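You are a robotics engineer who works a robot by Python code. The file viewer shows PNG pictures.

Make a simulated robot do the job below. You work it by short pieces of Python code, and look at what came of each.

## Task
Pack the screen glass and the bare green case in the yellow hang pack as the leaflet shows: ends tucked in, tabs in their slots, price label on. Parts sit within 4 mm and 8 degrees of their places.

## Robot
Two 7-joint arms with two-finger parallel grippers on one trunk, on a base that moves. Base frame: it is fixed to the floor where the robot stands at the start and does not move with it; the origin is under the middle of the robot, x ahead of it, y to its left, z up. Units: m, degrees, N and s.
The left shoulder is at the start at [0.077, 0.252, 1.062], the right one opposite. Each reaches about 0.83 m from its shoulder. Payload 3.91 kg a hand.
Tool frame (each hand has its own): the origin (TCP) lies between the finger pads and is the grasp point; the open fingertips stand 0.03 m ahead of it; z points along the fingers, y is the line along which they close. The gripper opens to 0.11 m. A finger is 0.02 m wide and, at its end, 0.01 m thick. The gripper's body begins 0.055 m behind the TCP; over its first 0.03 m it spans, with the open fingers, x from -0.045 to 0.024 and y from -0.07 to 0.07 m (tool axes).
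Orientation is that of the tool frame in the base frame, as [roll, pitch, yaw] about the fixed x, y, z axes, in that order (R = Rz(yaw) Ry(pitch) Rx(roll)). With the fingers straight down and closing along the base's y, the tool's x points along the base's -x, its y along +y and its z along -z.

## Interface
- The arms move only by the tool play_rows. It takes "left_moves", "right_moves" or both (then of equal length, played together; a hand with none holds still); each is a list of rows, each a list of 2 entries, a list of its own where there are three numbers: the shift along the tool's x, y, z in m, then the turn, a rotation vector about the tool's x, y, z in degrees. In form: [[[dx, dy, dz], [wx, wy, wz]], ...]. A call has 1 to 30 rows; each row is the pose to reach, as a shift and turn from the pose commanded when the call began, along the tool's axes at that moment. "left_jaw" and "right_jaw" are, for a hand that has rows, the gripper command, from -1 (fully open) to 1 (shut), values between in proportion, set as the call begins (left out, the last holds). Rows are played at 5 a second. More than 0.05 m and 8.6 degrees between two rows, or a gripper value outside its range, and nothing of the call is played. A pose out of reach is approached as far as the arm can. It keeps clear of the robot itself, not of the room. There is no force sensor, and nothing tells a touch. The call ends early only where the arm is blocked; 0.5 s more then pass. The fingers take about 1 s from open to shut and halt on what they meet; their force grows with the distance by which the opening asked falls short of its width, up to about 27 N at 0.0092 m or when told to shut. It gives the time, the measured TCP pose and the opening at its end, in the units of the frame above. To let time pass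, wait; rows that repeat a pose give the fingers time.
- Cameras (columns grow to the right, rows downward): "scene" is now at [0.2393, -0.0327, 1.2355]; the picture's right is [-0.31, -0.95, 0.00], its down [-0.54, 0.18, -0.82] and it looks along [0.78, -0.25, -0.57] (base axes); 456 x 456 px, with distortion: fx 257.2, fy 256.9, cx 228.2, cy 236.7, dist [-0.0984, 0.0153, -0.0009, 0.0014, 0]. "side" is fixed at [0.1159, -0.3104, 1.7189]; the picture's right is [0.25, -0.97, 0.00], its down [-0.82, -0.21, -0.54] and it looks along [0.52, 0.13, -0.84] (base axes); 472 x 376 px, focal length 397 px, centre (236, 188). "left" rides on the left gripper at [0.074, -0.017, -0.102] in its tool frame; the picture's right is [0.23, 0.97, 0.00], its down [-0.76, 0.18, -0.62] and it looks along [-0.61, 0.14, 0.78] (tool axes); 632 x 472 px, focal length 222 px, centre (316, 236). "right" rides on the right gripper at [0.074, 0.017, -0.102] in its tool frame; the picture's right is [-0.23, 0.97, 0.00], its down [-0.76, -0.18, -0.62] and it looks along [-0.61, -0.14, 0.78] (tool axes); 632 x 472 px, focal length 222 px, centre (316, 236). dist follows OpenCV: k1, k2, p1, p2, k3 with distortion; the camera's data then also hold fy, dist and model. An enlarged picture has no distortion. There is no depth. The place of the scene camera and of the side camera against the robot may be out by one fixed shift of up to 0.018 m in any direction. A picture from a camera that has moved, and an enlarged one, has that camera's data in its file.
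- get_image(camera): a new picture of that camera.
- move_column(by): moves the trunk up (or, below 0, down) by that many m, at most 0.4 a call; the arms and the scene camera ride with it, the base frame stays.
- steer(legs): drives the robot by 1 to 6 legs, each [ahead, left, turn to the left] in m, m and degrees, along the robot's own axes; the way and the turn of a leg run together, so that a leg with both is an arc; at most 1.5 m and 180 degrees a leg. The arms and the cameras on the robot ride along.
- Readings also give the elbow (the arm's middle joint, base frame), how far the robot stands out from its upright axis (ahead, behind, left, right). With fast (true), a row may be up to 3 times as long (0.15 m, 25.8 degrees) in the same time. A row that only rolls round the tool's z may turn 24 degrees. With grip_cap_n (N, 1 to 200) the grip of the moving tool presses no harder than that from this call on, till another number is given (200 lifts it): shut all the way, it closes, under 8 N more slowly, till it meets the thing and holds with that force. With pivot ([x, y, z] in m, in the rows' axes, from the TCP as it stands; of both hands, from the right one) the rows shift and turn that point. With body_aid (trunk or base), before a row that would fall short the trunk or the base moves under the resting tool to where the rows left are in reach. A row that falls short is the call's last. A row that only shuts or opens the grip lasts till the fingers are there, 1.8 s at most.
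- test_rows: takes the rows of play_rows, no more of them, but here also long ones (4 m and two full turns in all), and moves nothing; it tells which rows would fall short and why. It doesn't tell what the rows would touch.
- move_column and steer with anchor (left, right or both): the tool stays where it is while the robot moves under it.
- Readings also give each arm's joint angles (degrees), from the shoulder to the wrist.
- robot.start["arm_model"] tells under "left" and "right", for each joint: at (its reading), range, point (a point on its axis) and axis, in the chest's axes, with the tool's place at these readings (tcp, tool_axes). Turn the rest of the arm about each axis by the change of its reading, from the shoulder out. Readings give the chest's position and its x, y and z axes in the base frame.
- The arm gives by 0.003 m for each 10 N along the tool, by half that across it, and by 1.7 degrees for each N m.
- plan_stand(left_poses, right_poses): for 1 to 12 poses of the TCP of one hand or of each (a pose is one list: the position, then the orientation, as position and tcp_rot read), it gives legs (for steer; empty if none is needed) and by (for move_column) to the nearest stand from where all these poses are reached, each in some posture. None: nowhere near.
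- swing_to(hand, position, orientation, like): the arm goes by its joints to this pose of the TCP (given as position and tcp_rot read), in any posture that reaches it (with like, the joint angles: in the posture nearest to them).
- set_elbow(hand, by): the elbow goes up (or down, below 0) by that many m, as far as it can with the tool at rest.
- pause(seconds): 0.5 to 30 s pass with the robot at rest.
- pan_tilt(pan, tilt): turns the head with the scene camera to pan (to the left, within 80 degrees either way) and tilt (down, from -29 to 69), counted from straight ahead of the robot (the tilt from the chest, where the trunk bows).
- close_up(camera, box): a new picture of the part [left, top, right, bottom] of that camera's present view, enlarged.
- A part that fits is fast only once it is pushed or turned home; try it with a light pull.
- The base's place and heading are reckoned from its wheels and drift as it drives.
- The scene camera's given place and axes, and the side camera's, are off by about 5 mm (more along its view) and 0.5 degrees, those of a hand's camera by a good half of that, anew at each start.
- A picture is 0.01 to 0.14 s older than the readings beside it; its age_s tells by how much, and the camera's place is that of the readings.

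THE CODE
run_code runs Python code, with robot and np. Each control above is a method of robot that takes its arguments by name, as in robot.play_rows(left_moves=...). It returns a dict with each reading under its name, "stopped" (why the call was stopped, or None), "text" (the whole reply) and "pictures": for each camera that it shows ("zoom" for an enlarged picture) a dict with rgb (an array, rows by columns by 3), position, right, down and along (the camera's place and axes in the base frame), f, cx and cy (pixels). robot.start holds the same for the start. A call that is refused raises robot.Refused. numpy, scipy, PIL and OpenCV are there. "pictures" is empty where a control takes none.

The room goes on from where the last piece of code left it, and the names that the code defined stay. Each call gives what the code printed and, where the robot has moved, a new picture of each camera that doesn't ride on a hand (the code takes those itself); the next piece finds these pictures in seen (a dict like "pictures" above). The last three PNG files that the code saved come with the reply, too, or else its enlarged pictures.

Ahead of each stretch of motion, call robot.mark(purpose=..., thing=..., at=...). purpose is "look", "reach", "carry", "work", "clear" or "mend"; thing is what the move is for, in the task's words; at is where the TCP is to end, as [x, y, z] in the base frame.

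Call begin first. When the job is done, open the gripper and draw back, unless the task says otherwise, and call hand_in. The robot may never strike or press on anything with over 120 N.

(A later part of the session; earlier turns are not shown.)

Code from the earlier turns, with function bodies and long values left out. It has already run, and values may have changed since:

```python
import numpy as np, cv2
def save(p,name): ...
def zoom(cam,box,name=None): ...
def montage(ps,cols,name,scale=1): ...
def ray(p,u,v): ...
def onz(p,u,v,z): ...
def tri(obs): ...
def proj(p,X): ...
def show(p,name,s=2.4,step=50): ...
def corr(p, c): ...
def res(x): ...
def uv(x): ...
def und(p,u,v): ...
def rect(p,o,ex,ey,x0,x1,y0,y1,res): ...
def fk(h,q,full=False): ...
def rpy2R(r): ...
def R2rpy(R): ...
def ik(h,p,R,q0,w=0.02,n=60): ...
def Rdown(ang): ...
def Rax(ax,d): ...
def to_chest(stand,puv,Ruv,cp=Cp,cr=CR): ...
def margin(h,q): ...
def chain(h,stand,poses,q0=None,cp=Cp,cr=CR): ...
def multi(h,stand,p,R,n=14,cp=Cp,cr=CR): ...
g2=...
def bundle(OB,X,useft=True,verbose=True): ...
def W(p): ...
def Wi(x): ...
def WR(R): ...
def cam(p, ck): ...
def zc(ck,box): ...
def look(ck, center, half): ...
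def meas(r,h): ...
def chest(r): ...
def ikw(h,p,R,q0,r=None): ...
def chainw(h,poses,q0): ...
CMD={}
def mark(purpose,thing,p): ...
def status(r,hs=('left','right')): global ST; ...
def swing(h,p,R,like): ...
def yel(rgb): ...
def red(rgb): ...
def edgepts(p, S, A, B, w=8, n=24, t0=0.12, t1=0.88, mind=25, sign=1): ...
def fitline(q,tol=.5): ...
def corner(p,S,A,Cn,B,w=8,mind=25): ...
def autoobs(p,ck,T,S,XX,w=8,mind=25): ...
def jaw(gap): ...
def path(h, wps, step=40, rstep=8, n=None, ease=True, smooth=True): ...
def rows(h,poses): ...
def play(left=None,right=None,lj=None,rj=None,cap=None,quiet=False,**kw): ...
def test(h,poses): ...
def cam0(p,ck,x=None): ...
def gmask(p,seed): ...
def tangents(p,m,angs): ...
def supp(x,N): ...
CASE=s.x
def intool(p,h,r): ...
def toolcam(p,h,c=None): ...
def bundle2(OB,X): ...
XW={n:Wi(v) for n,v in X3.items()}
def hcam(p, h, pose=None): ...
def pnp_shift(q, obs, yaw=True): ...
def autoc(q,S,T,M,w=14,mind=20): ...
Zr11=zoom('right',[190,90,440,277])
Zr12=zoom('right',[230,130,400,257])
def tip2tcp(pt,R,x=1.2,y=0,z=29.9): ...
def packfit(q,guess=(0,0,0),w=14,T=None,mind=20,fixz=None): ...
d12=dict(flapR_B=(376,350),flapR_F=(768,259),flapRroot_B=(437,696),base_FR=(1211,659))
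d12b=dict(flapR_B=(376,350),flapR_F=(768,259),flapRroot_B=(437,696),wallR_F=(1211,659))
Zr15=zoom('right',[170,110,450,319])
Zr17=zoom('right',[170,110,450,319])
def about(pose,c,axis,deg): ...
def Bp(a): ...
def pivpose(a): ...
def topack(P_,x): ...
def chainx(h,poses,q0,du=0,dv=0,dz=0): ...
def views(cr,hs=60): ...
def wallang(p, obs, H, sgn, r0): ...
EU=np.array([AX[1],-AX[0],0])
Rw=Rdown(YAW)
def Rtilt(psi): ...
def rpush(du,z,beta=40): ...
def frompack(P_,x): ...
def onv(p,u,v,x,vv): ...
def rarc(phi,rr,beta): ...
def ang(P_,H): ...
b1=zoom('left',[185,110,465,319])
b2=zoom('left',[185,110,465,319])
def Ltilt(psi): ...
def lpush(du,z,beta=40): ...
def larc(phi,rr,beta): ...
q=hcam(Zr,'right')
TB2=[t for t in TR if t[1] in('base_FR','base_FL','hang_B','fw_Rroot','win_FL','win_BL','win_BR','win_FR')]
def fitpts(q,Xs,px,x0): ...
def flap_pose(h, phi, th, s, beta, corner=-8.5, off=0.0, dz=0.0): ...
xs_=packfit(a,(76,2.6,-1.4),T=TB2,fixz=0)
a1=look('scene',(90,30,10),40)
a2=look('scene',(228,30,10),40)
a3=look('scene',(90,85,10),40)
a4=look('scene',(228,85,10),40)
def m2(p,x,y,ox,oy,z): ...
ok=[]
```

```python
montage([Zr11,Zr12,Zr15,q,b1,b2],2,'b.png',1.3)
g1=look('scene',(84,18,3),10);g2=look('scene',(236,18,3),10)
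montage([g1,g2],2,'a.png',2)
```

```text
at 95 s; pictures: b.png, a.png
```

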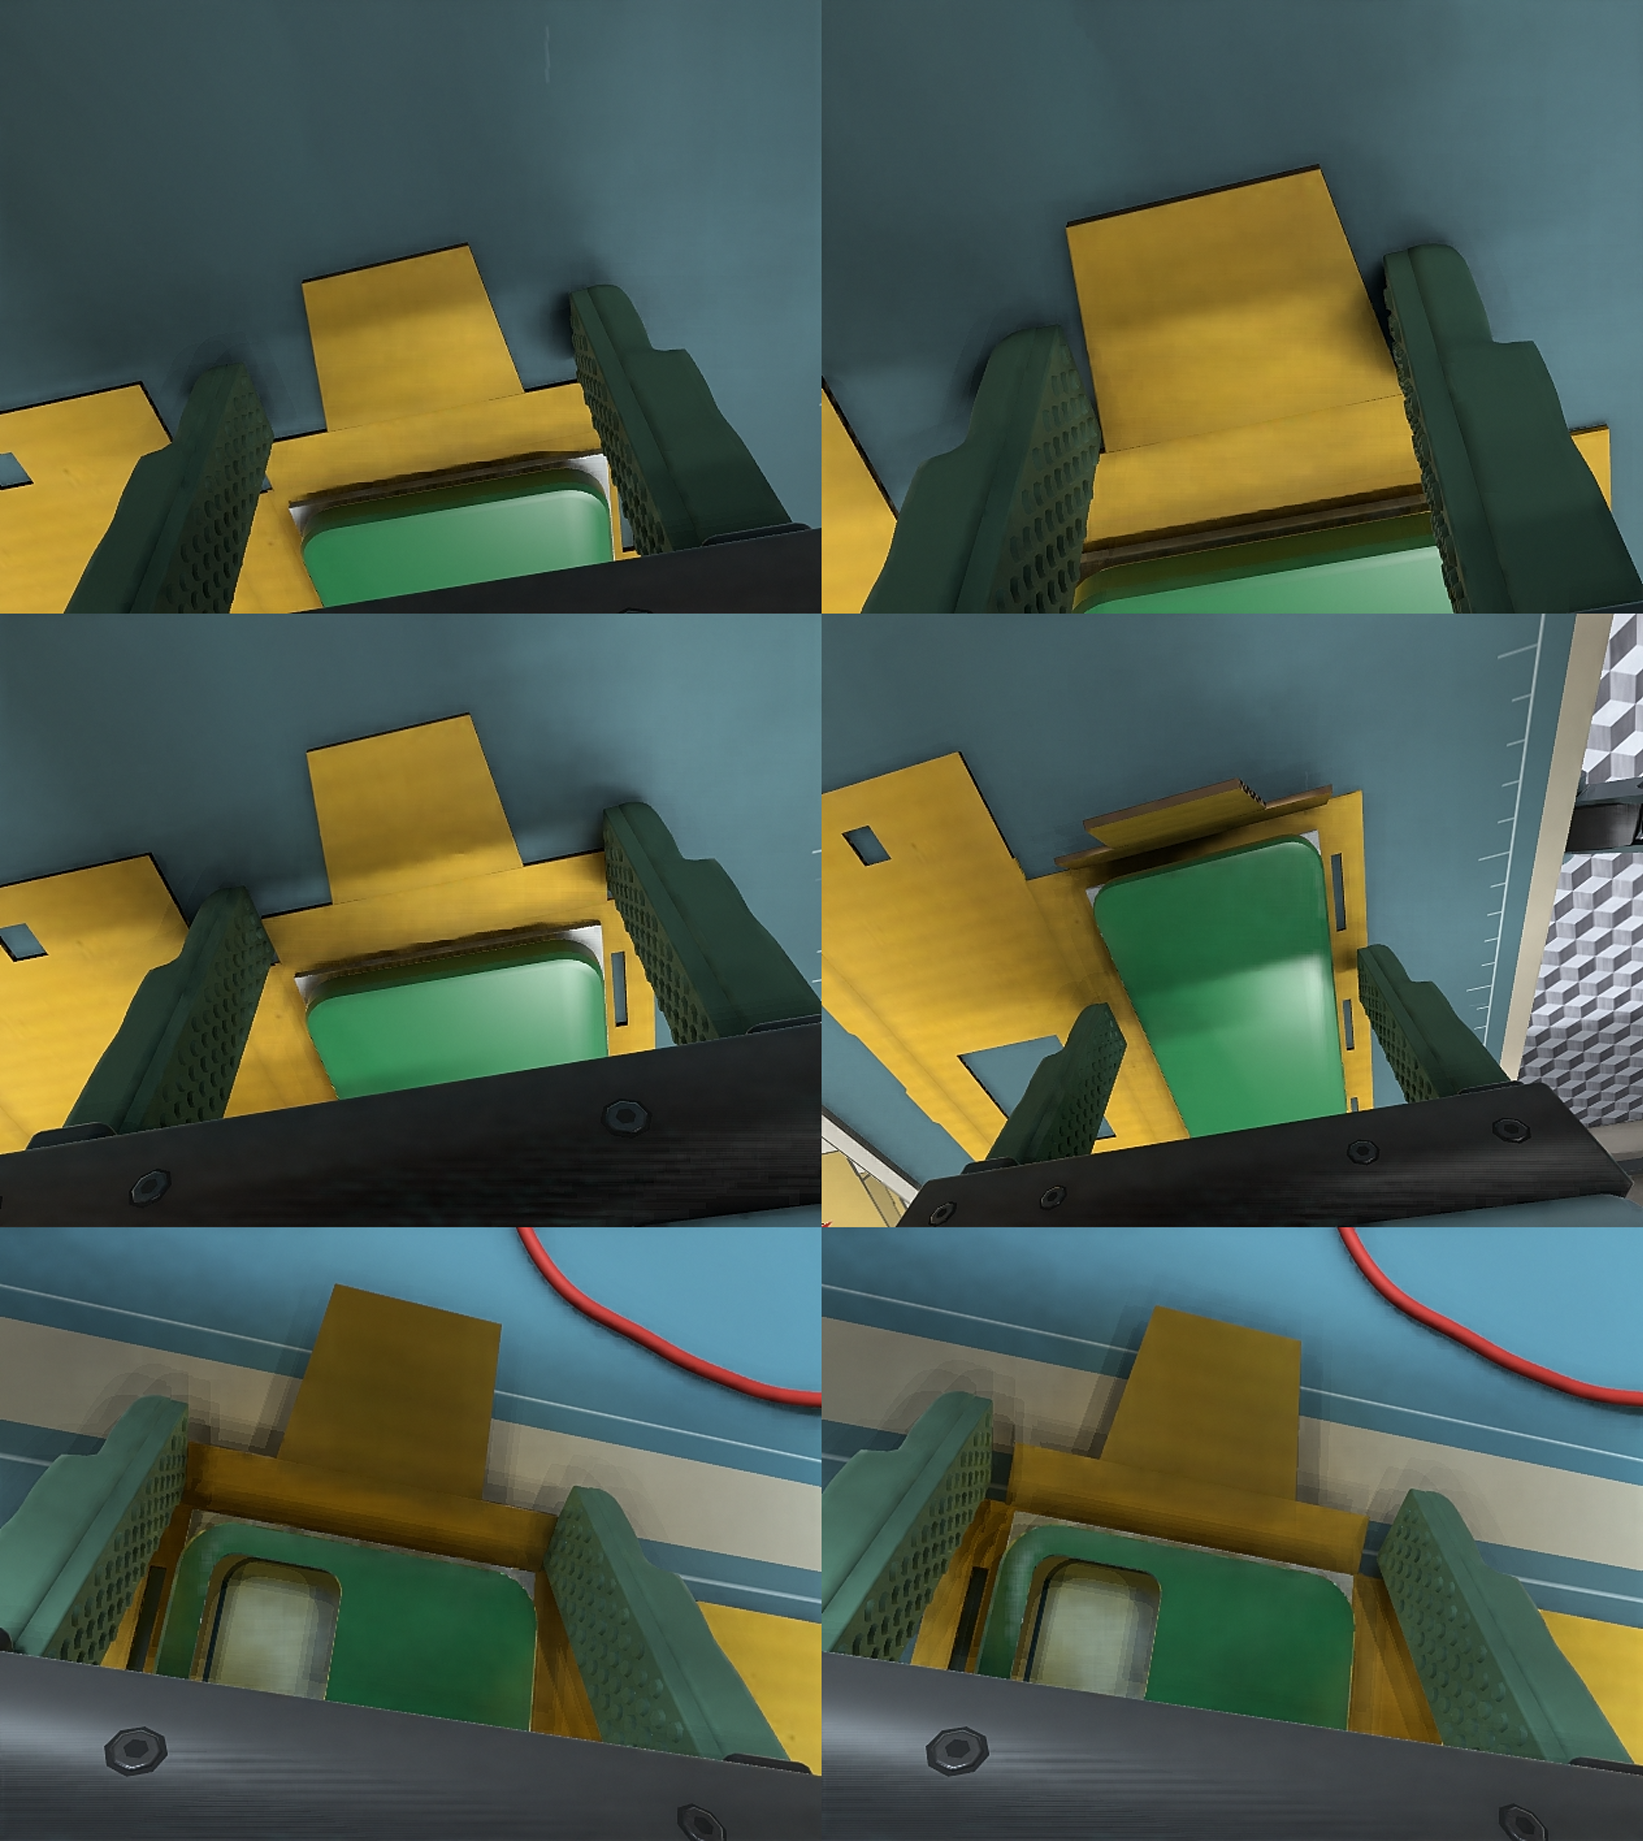

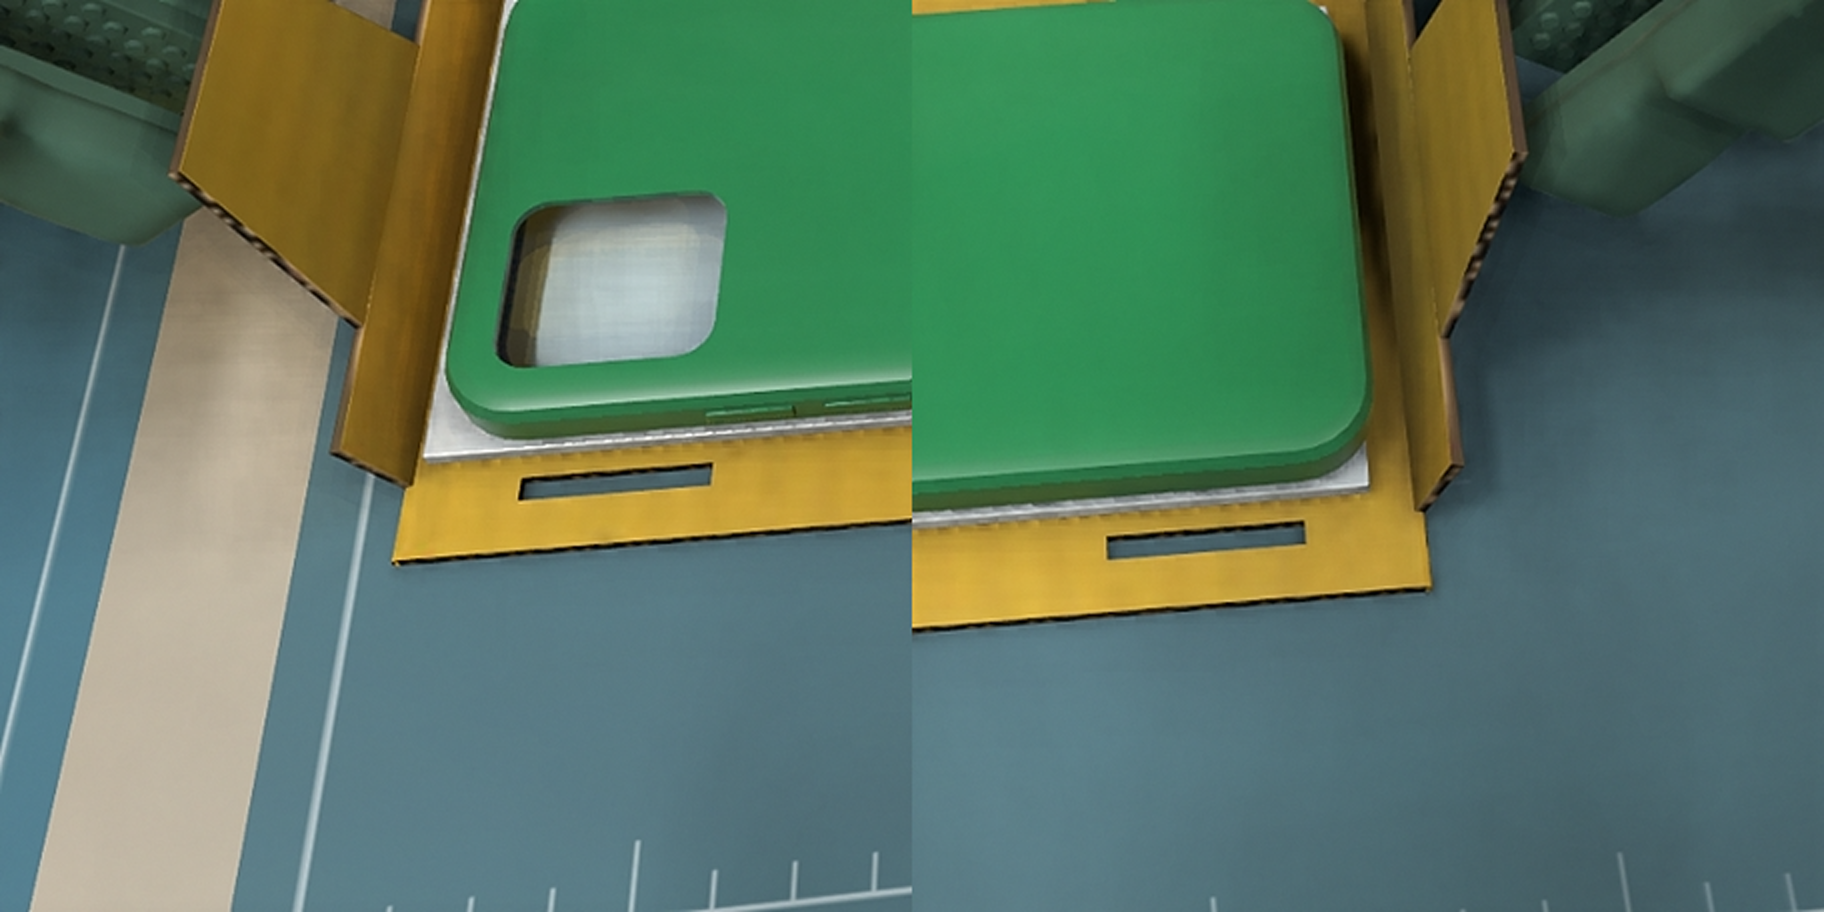

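```python
def gp(p,x,y,ox,z,sc=2,oy=0): return topack(onz(p,(x-ox)/sc,(y-oy)/sc,z),xs_)
print('g1 base',gp(g1,394,562,0,1.45),'slot',gp(g1,518,500,0,1.45),gp(g1,521,480,0,1.45),gp(g1,712,464,0,1.45),'glass bottom',gp(g1,425,463,0,1.45),'top',gp(g1,425,456,0,2.3))
print('g2 base',gp(g2,1431,587,912,1.45),'slot',gp(g2,1306,543,912,1.45),gp(g2,1305,521,912,1.45),gp(g2,1107,538,912,1.45),'glass bottom',gp(g2,1368,491,912,1.45),'top',gp(g2,1368,484,912,2.3))
print('case front bottom',gp(g1,600,434,0,2.4),gp(g2,1100,503,912,2.4))
def hfit(p,pts,gl,ox,oy,pose=None):
    q_=p if np.linalg.norm(p['position'])>10 else hcam(p,'right',(np.array([250,50,35.]),Rw))
    Xs_=np.array([XW[k] for k in pts]);px_=(np.array(list(pts.values()))-[ox,oy])/1.3
    x_=fitpts(q_,Xs_,px_,[60,0,0,0])
    for g_ in gl: print('   glass',topack(onz(q_,(g_[0]-ox)/1.3,(g_[1]-oy)/1.3,2.3+x_[2]),x_))
hfit(Zr11,dict(flapR_B=(303,283),flapR_F=(468,246),flapRroot_B=(326,431),flapRroot_F=(524,392),hang_F=(141,385)),[(606,455),(290,503)],0,0)
hfit(Zr15,dict(flapR_B=(307,752),flapR_F=(470,715),flapRroot_B=(331,904),flapRroot_F=(523,866),hang_F=(151,855)),[(601,923),(297,975)],0,613)
hfit(q,dict(hang_F=(960,753),base_FR=(1362,792),win_FR=(958,1056),slot3b=(1332,855)),[(1317,832),(1087,888)],821,613)
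```

```text
g1 base [ 0.4 -2.5  1.4] slot [15.6  5.1  1.4] [15.6  8.   1.4] [41.4  8.2  1.4] glass bottom [ 2.1 11.7  1.4] top [ 2.3 12.3  2.3]
g2 base [167.2  -2.3   1.4] slot [151.5   5.2   1.4] [151.6   8.3   1.4] [125.6   8.2   1.4] glass bottom [160.2  11.9   1.4] top [160.2  12.5   2.3]
case front bottom [25.8 13.5  2.4] [124.9  12.8   2.4]
[55.77  3.02 -1.53 -1.04] res 1.1
   glass [159.8  10.1   2.3]
   glass [162.8  88.    2.3]
[70.11  3.27  3.86 -1.63] res 1.4
   glass [161.9  10.2   2.3]
   glass [162.9  88.    2.3]
[74.03 12.95  9.88 -5.01] res 52.3
   glass [163.3   9.8   2.3]
   glass [159.1  82.1   2.3]
at 95 s; pictures: none, as the robot has not moved
```

```python
FL_=[(70,100,25,38,-8.5),(76,88,26,38,-8.5),(83,73,28,38,-8.5),(87,58,31,40,-8.5),(87,45,33,43,-8.5),(84,32,14,45,10.7),(80,20,14,45,10.7),(77,9,14,45,10.7),(75,0,14,45,10.7)]
FR_=[(72,100,25,38,-8.5),(77,88,26,38,-8.5),(84,73,28,38,-8.5),(88,58,31,38,-8.5),(88,42,33,38,-8.5),(87,30,14.5,38,10.7),(86,19,14.5,38,10.7),(85,9,14.5,38,10.7),(84,0,14.5,38,10.7)]
Lp=[flap_pose('left',*k) for k in FL_];Rp_=[flap_pose('right',*k) for k in FR_]
print(np.array([p_[0] for p_ in Rp_]).round(1))
mark('work','both flaps',Rp_[-1][0])
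r=play(left=Lp,right=Rp_)
a=look('scene',(158,55,20),115);b=zoom('right',[200,110,420,274]);c_=zoom('left',[200,110,420,274]);d=look('side',(158,55,15),110)
montage([a,b,c_,d],2,'a.png',1.4)
```

```text
[[275.6  51.6  57.6]
 [269.2  51.8  59.3]
 [260.2  51.9  60.4]
 [250.9  52.1  60. ]
 [242.8  52.3  55.8]
 [239.9  52.3  52.7]
 [239.   52.3  50.2]
 [238.6  52.4  47.7]
 [238.7  52.4  45.4]]
left: [69.8 55.9 45.6] gap 10.3 dcmd [-1.1  0.5  2. ] drot [ 0.1 -0.2 -0.1] q [ 124.   57. -104.  118.  119.  -43.  -47.]
right: [239.   52.3  46.3] gap 10.7 dcmd [ 0.3 -0.   0.8] drot [-0.1 -0.1 -0.2] q [123.  40. -99. 117.  98. -46. -16.]
t 97.5 chest [0.3338, 0.1687, 1.0996]
at 98 s; pictures: scene, side, a.png
```

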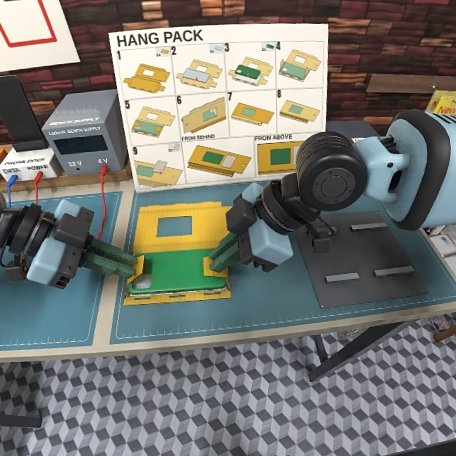

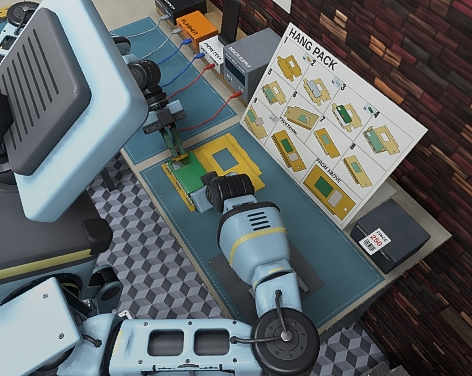

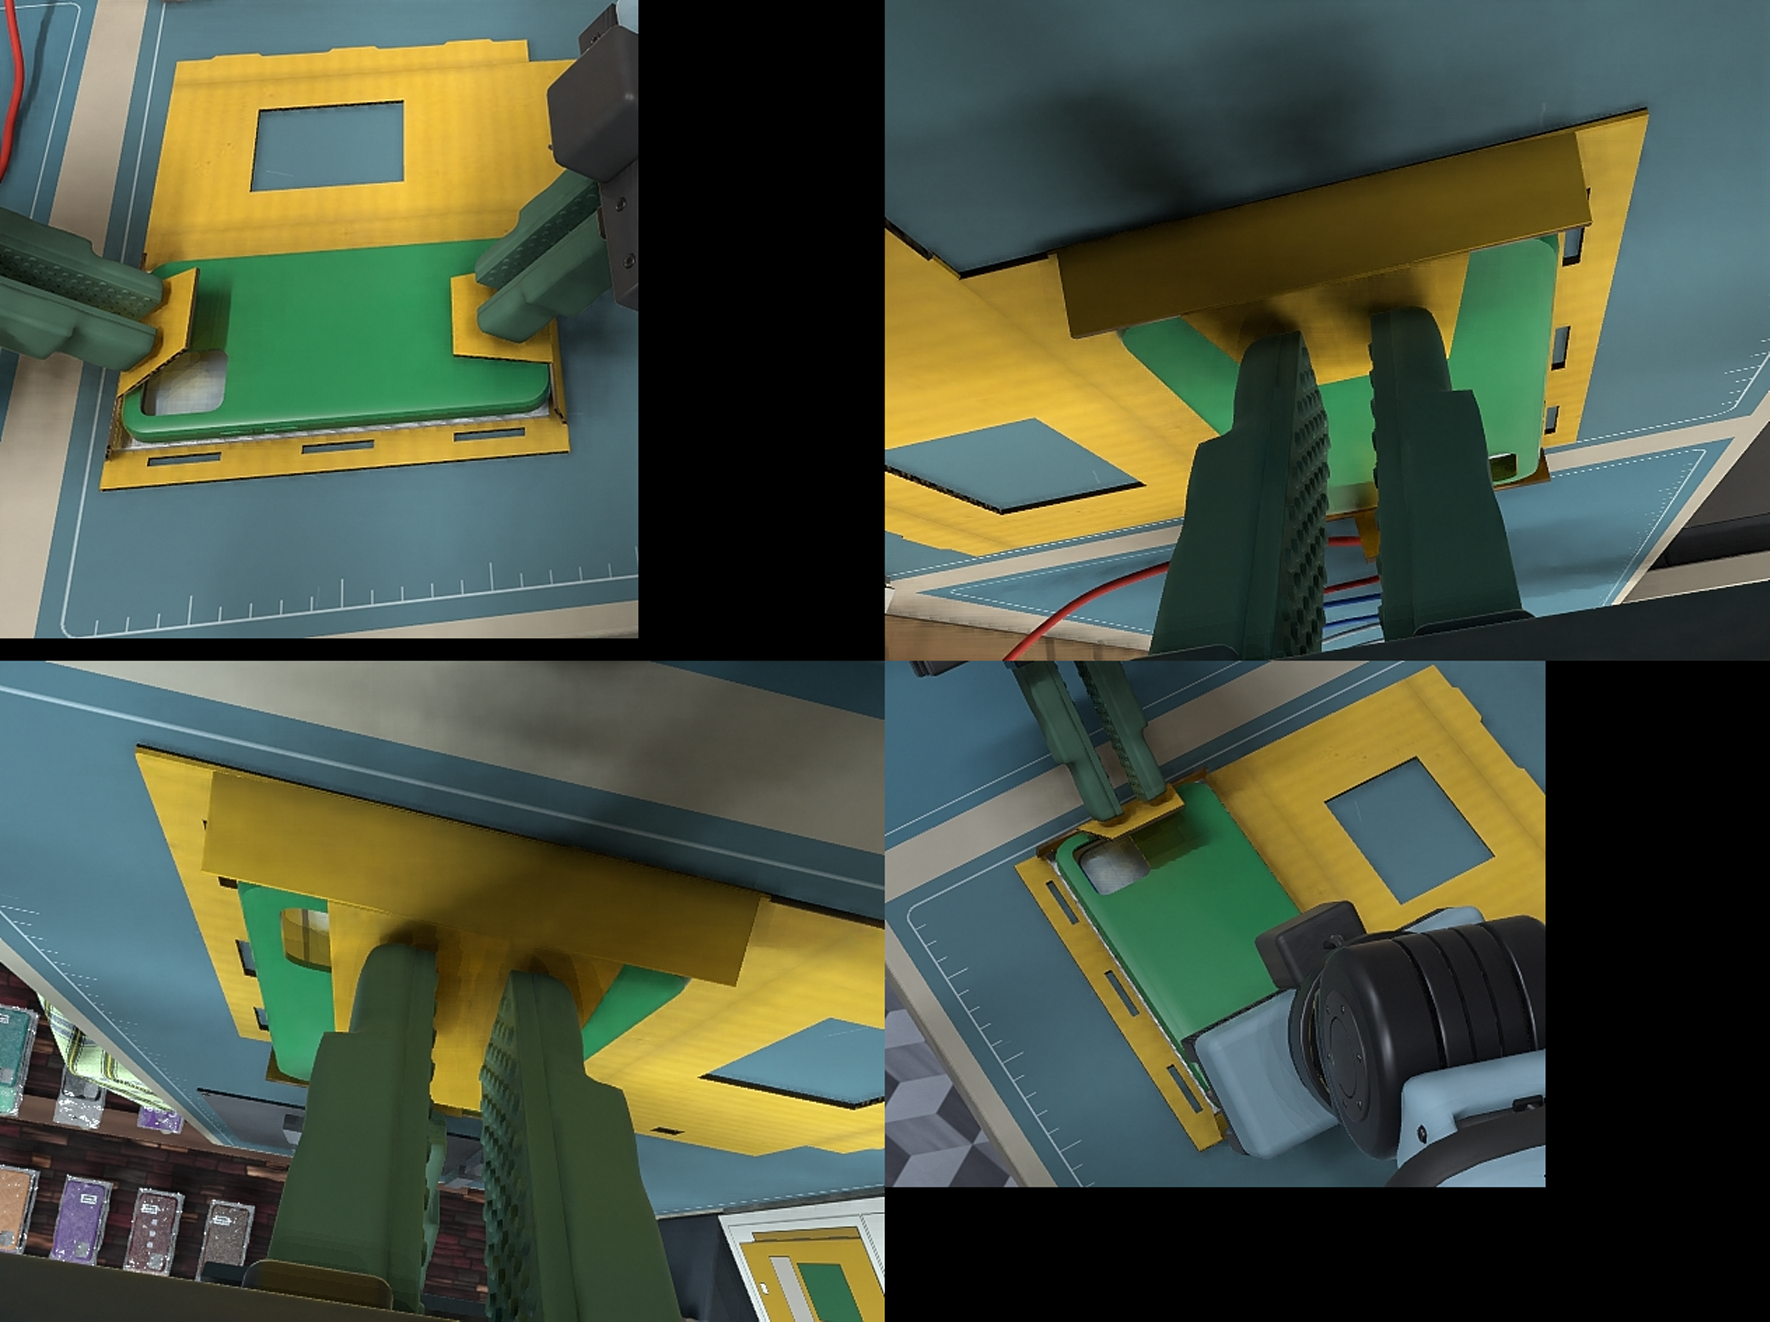

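```python
a=look('scene',(160,100,5),110);xs_=packfit(a,(76,2.6,-1.4),T=TB2,fixz=0)
g1=look('scene',(88,45,15),42);g2=look('scene',(226,45,15),42);g3=look('side',(88,50,15),30)
montage([g1,g2],2,'a.png',2);show(g3,'b.png',3)
```

```text
['base_FL', 'base_FR', 'fw_Rroot', 'win_FL', 'win_BL', 'win_BR', 'win_FR'] [76.36  2.73  0.   -1.3 ] res 0.7
at 98 s; pictures: a.png, b.png
```

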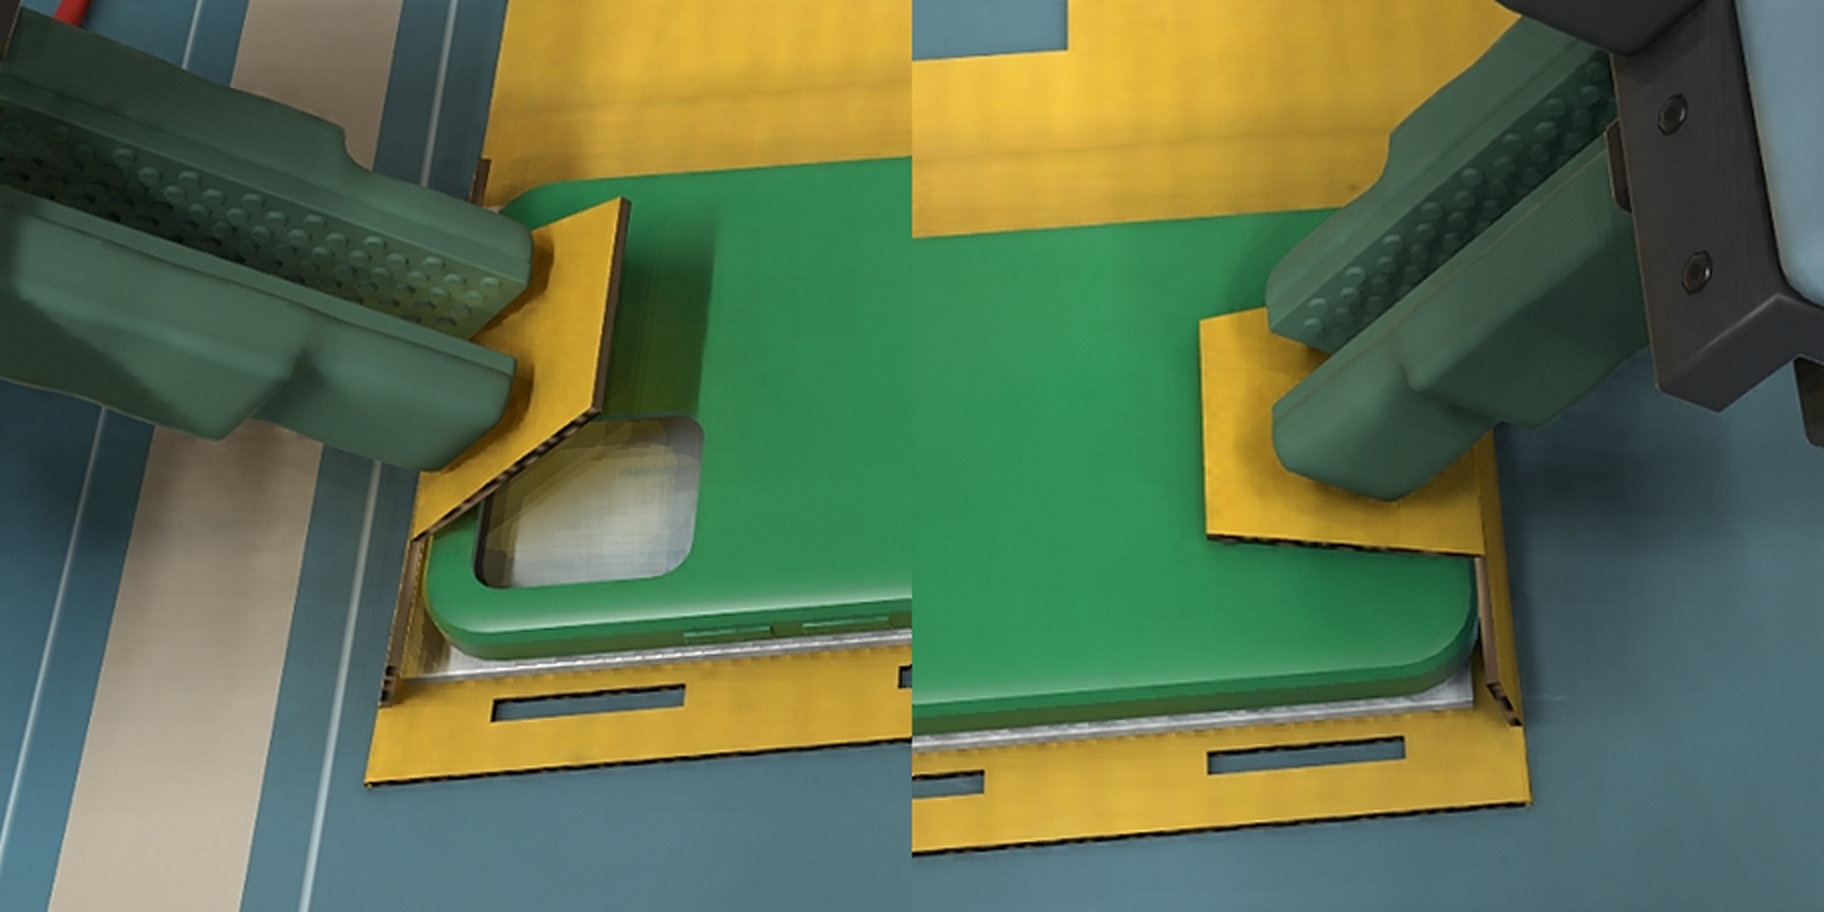

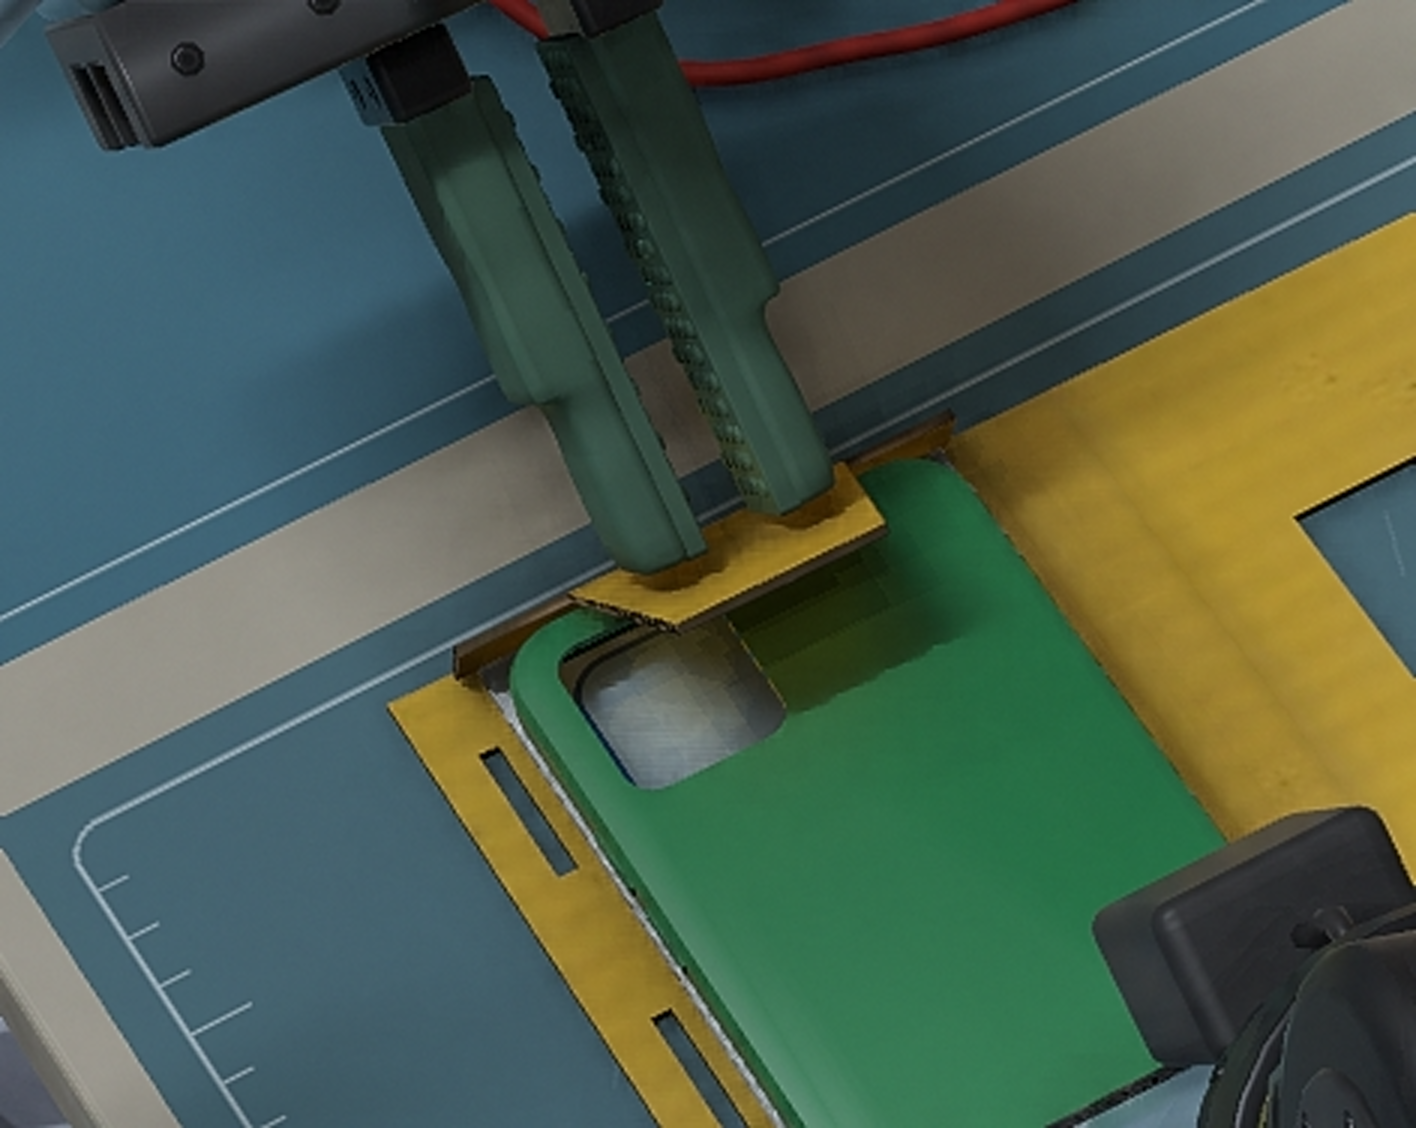

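```python
def ov(p,x,y,ox,vv,sc=2): return onv(p,(x-ox)/sc,y/sc,xs_,vv)
print('L: wall top',ov(g1,388,668,0,8.3),'bottom',ov(g1,385,706,0,8.3),'H2',ov(g1,412,540,0,26.5),'tip',ov(g1,597,409,0,32.5),'tip back',ov(g1,625,198,0,66.2))
print('R: wall top',ov(g2,1494,683,912,8.3),'bottom',ov(g2,1516,724,912,8.3),'H2',ov(g2,1482,555,912,26.7),'tip',ov(g2,1206,534,912,32.9),'tip back',ov(g2,1200,320,912,66.4))
for nm,pa_,pb_ in [('flap tip F',(597,409),(677,629)),('H2 F',(412,540),(571,598)),('finger corner',(516,358),(703,551)),('base FL',(367,783),(389,707))]:
    t_=tri([(g1,pa_[0]/2,pa_[1]/2),(g3,pb_[0]/3,pb_[1]/3)]);print(nm,t_, topack(t_[0] if isinstance(t_,tuple) else t_,xs_))
pL,RL_=CMD['left'];print('cmd corners',(pL+RL_@[-8.5,-5,30]).round(1),(pL+RL_@[10.7,-5,30]).round(1))
print('glass',gp(g2,1472,707,912,1.45),'case R',gp(g2,1477,620,912,6))
```

```text
L: wall top [ 5.1  8.3 13.1] bottom [1.2 8.3 2. ] H2 [ 5.8 26.5 14.4] tip [35.4 32.5 35. ] tip back [35.4 66.2 35.5]
R: wall top [163.4   8.3  14.2] bottom [166.3   8.3   2.1] H2 [163.4  26.7  14.8] tip [127.2  32.9  15.1] tip back [127.4  66.4  16. ]
flap tip F (array([112.1716,  34.9157,  37.2962]), [0.0078, 0.0078]) [36.2 31.1 37.3]
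H2 F (array([82.0443, 30.5184, 14.9289]), [0.2379, 0.2379]) [ 6.2 26.  14.9]
finger corner (array([99.8238, 45.5841, 34.6427]), [0.198, 0.198]) [23.6 41.5 34.6]
base FL (array([76.3576,  1.3423,  3.1758]), [0.0508, 0.0508]) [ 1.2 -3.3  3.2]
cmd corners [98.1 49.8 28.4] [84.5 50.1 14.8]
glass [160.8  11.6   1.4] case R [162.3  21.9   6. ]
at 98 s; pictures: none, as the robot has not moved
```

```python
pL,RL_=CMD['left'];pR,RR_=CMD['right'];Z=np.array([0,0,1.])
Lp=[(pL+EU*a_+Z*z_,RL_) for a_,z_ in [(-1.5,-.4),(-3.5,-1.4),(-5,-2.4),(-5.7,-3),(-5.8,-3.7),(-5.8,-4.6)]]
Rp_=[(pR+EU*a_+Z*z_,RR_) for a_,z_ in [(1.2,.9),(3,1),(4.3,.5),(4.6,-1.6),(6.2,-1.8),(6.2,-1.8)]]
mark('work','both flaps',Rp_[-1][0])
r=play(left=Lp,right=Rp_)
a=look('scene',(160,100,5),110);xs_=packfit(a,(76,2.6,-1.4),T=TB2,fixz=0)
g1=look('scene',(88,45,15),42);g2=look('scene',(226,45,15),42);g3=look('side',(88,50,15),30)
montage([g1,g2],2,'a.png',2);show(g3,'b.png',3)
```

```text
left: [63.6 56.2 40.3] gap 10.2 dcmd [-1.6  0.7  1.3] drot [-0.  -0.1 -0.1] q [ 124.   58. -104.  117.  119.  -44.  -48.]
right: [245.7  51.8  46. ] gap 10.6 dcmd [ 0.7 -0.5  2.3] drot [ 0.   0.1 -0.2] q [122.  41. -98. 117.  99. -46. -17.]
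t 98.9 chest [0.3338, 0.1688, 1.0995]
['base_FL', 'base_FR', 'fw_Rroot', 'win_FL', 'win_BL', 'win_BR', 'win_FR'] [76.42  2.71  0.   -1.31] res 0.7
at 99 s; pictures: scene, side, a.png, b.png
```

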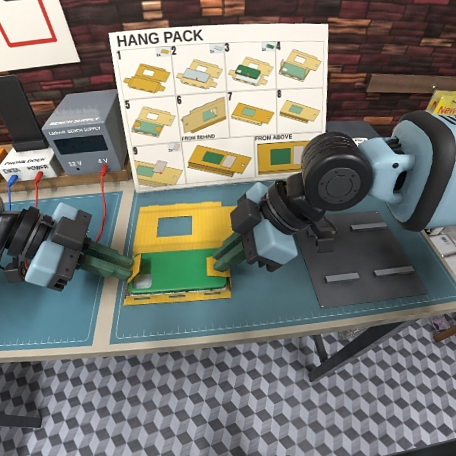

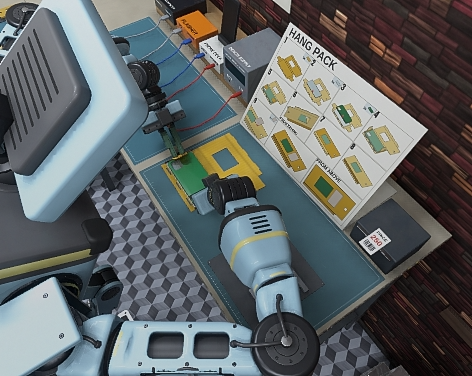

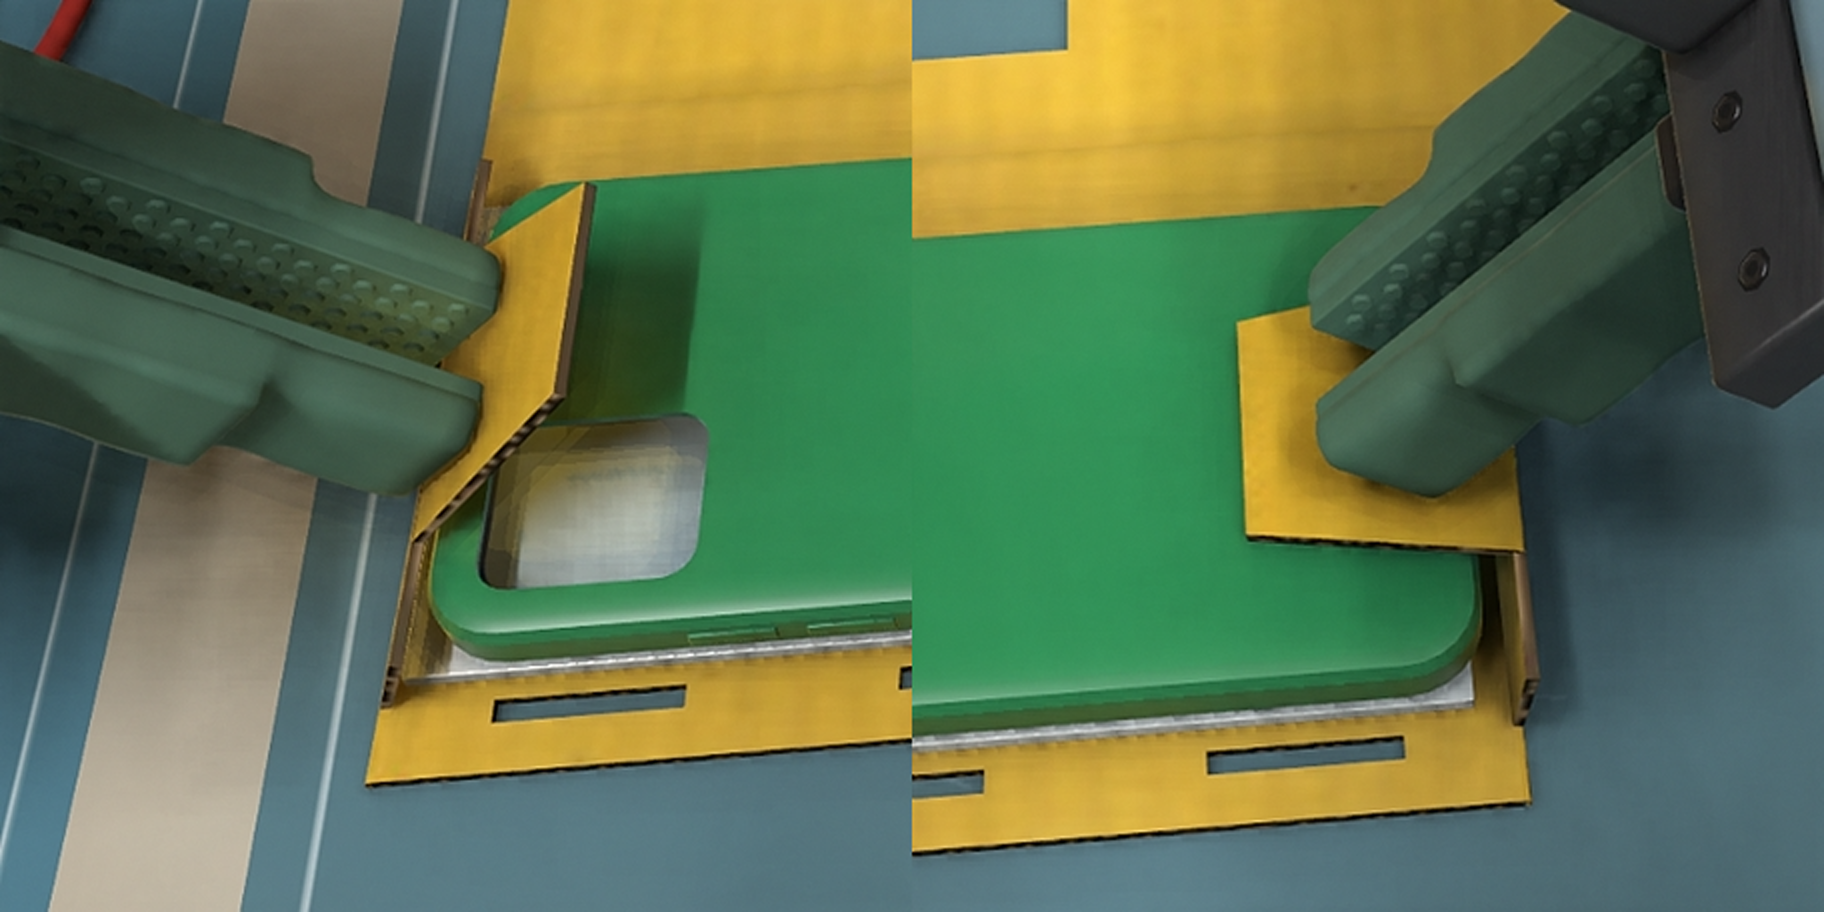

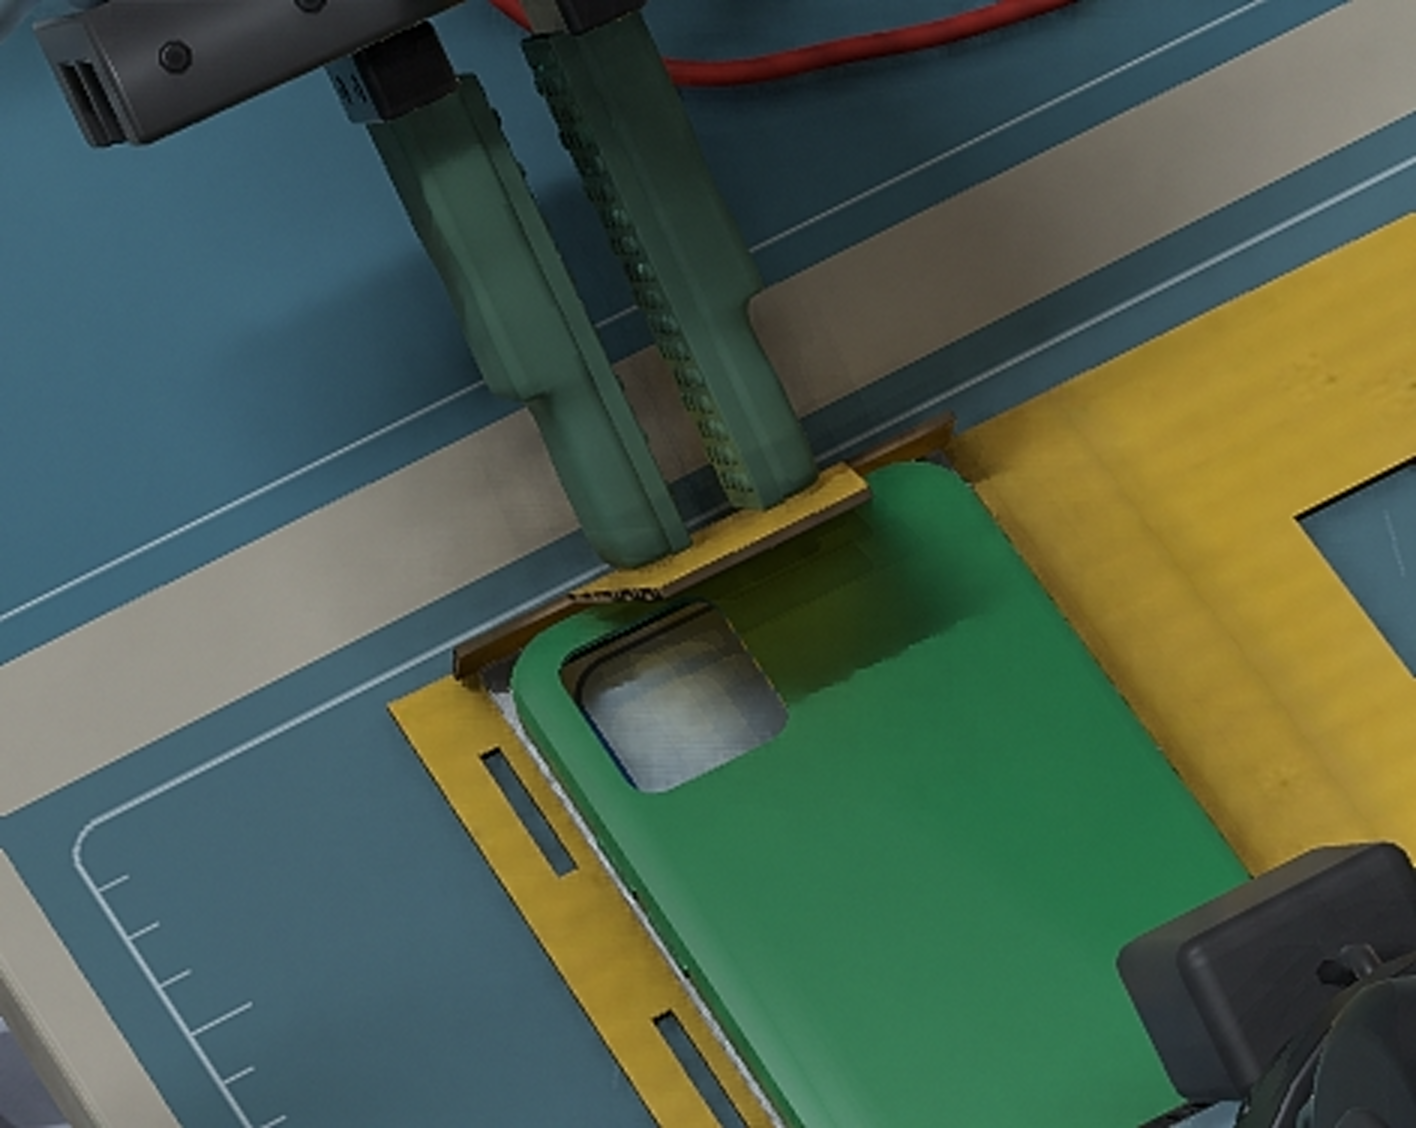

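```python
pL,RL_=CMD['left']
Lp=[(pL+EU*a_+Z*z_,RL_) for a_,z_ in [(.5,5),(3,11),(7.5,15),(12.5,13),(16,8.5),(17,4.8),(17,3.2)]]
mark('mend','left flap',Lp[-1][0])
r=play(left=Lp)
g1=look('scene',(88,45,15),42);g2=look('scene',(226,45,15),42)
montage([g1,g2],2,'a.png',2)
```

```text
left: [80.7 55.9 45.6] gap 10.2 dcmd [-1.4  0.8  3.4] drot [ 0.1 -0.1 -0. ] q [ 124.   56. -103.  118.  117.  -43.  -45.]
right: [245.8  51.8  46.2] gap 10.6 dcmd [ 0.9 -0.5  2.5] drot [ 0.1  0.1 -0.2] q [122.  41. -98. 117.  99. -46. -17.]
t 100.5 chest [0.3337, 0.1692, 1.0996]
at 101 s; pictures: scene, side, a.png
```

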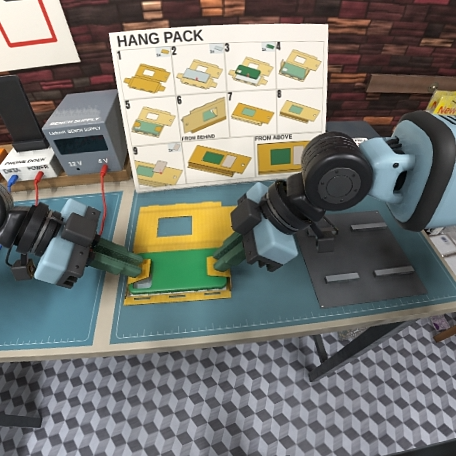

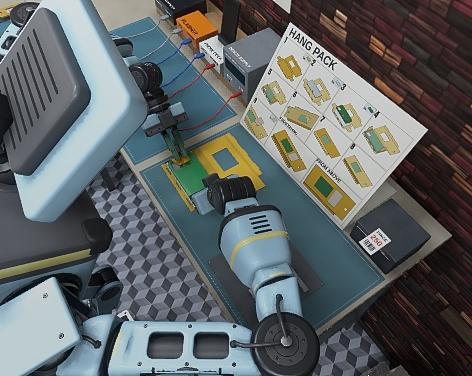

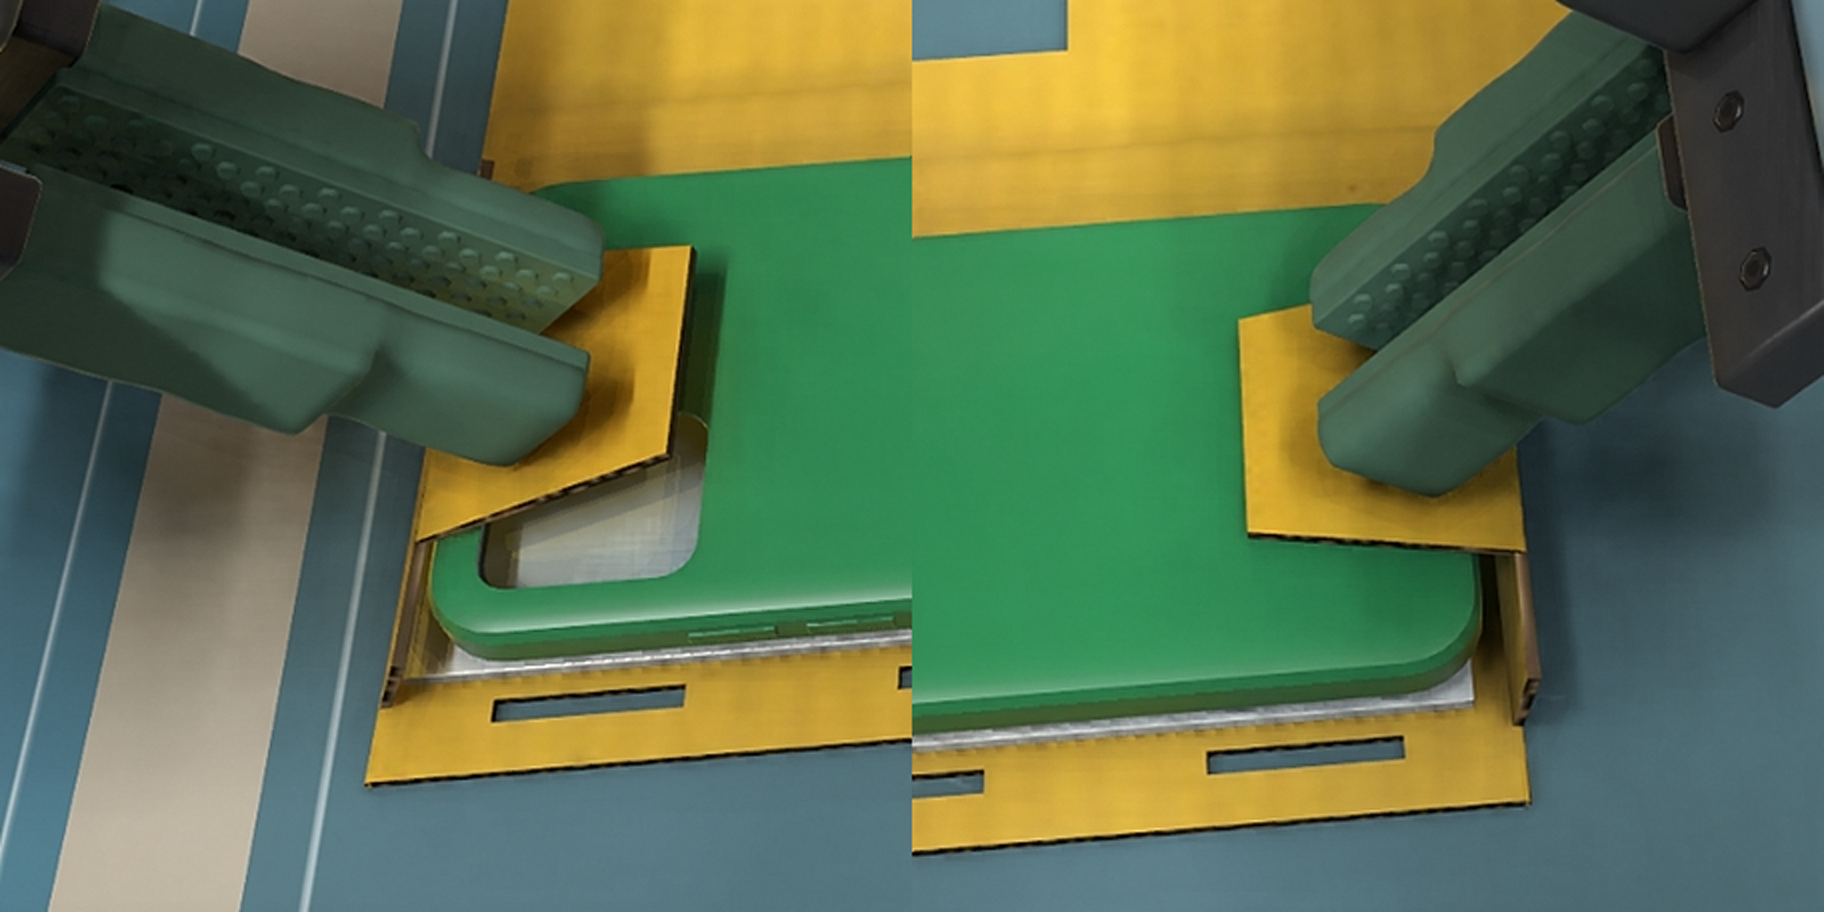

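```python
pL,RL_=CMD['left']
Lp=[(pL+EU*a_+Z*z_,RL_) for a_,z_ in [(0,-1.8),(-1,-2.8),(-3.5,-2.8),(-6,-2.7),(-7.8,-2.9)]]
mark('work','left flap',Lp[-1][0])
r=play(left=Lp)
g1=look('scene',(88,45,15),42);g2=look('scene',(226,45,15),42)
montage([g1,g2],2,'a.png',2)
```

```text
left: [75.2 56.  43.6] gap 10.2 dcmd [0.8 0.7 4.3] drot [ 0.2 -0.4 -0. ] q [ 123.   57. -103.  118.  118.  -43.  -46.]
right: [245.6  52.4  45.2] gap 10.7 dcmd [0.7 0.2 1.5] drot [ 0.1 -0.  -0.3] q [122.  41. -98. 117.  99. -46. -17.]
t 101.8 chest [0.3335, 0.1687, 1.0995]
at 102 s; pictures: scene, side, a.png
```

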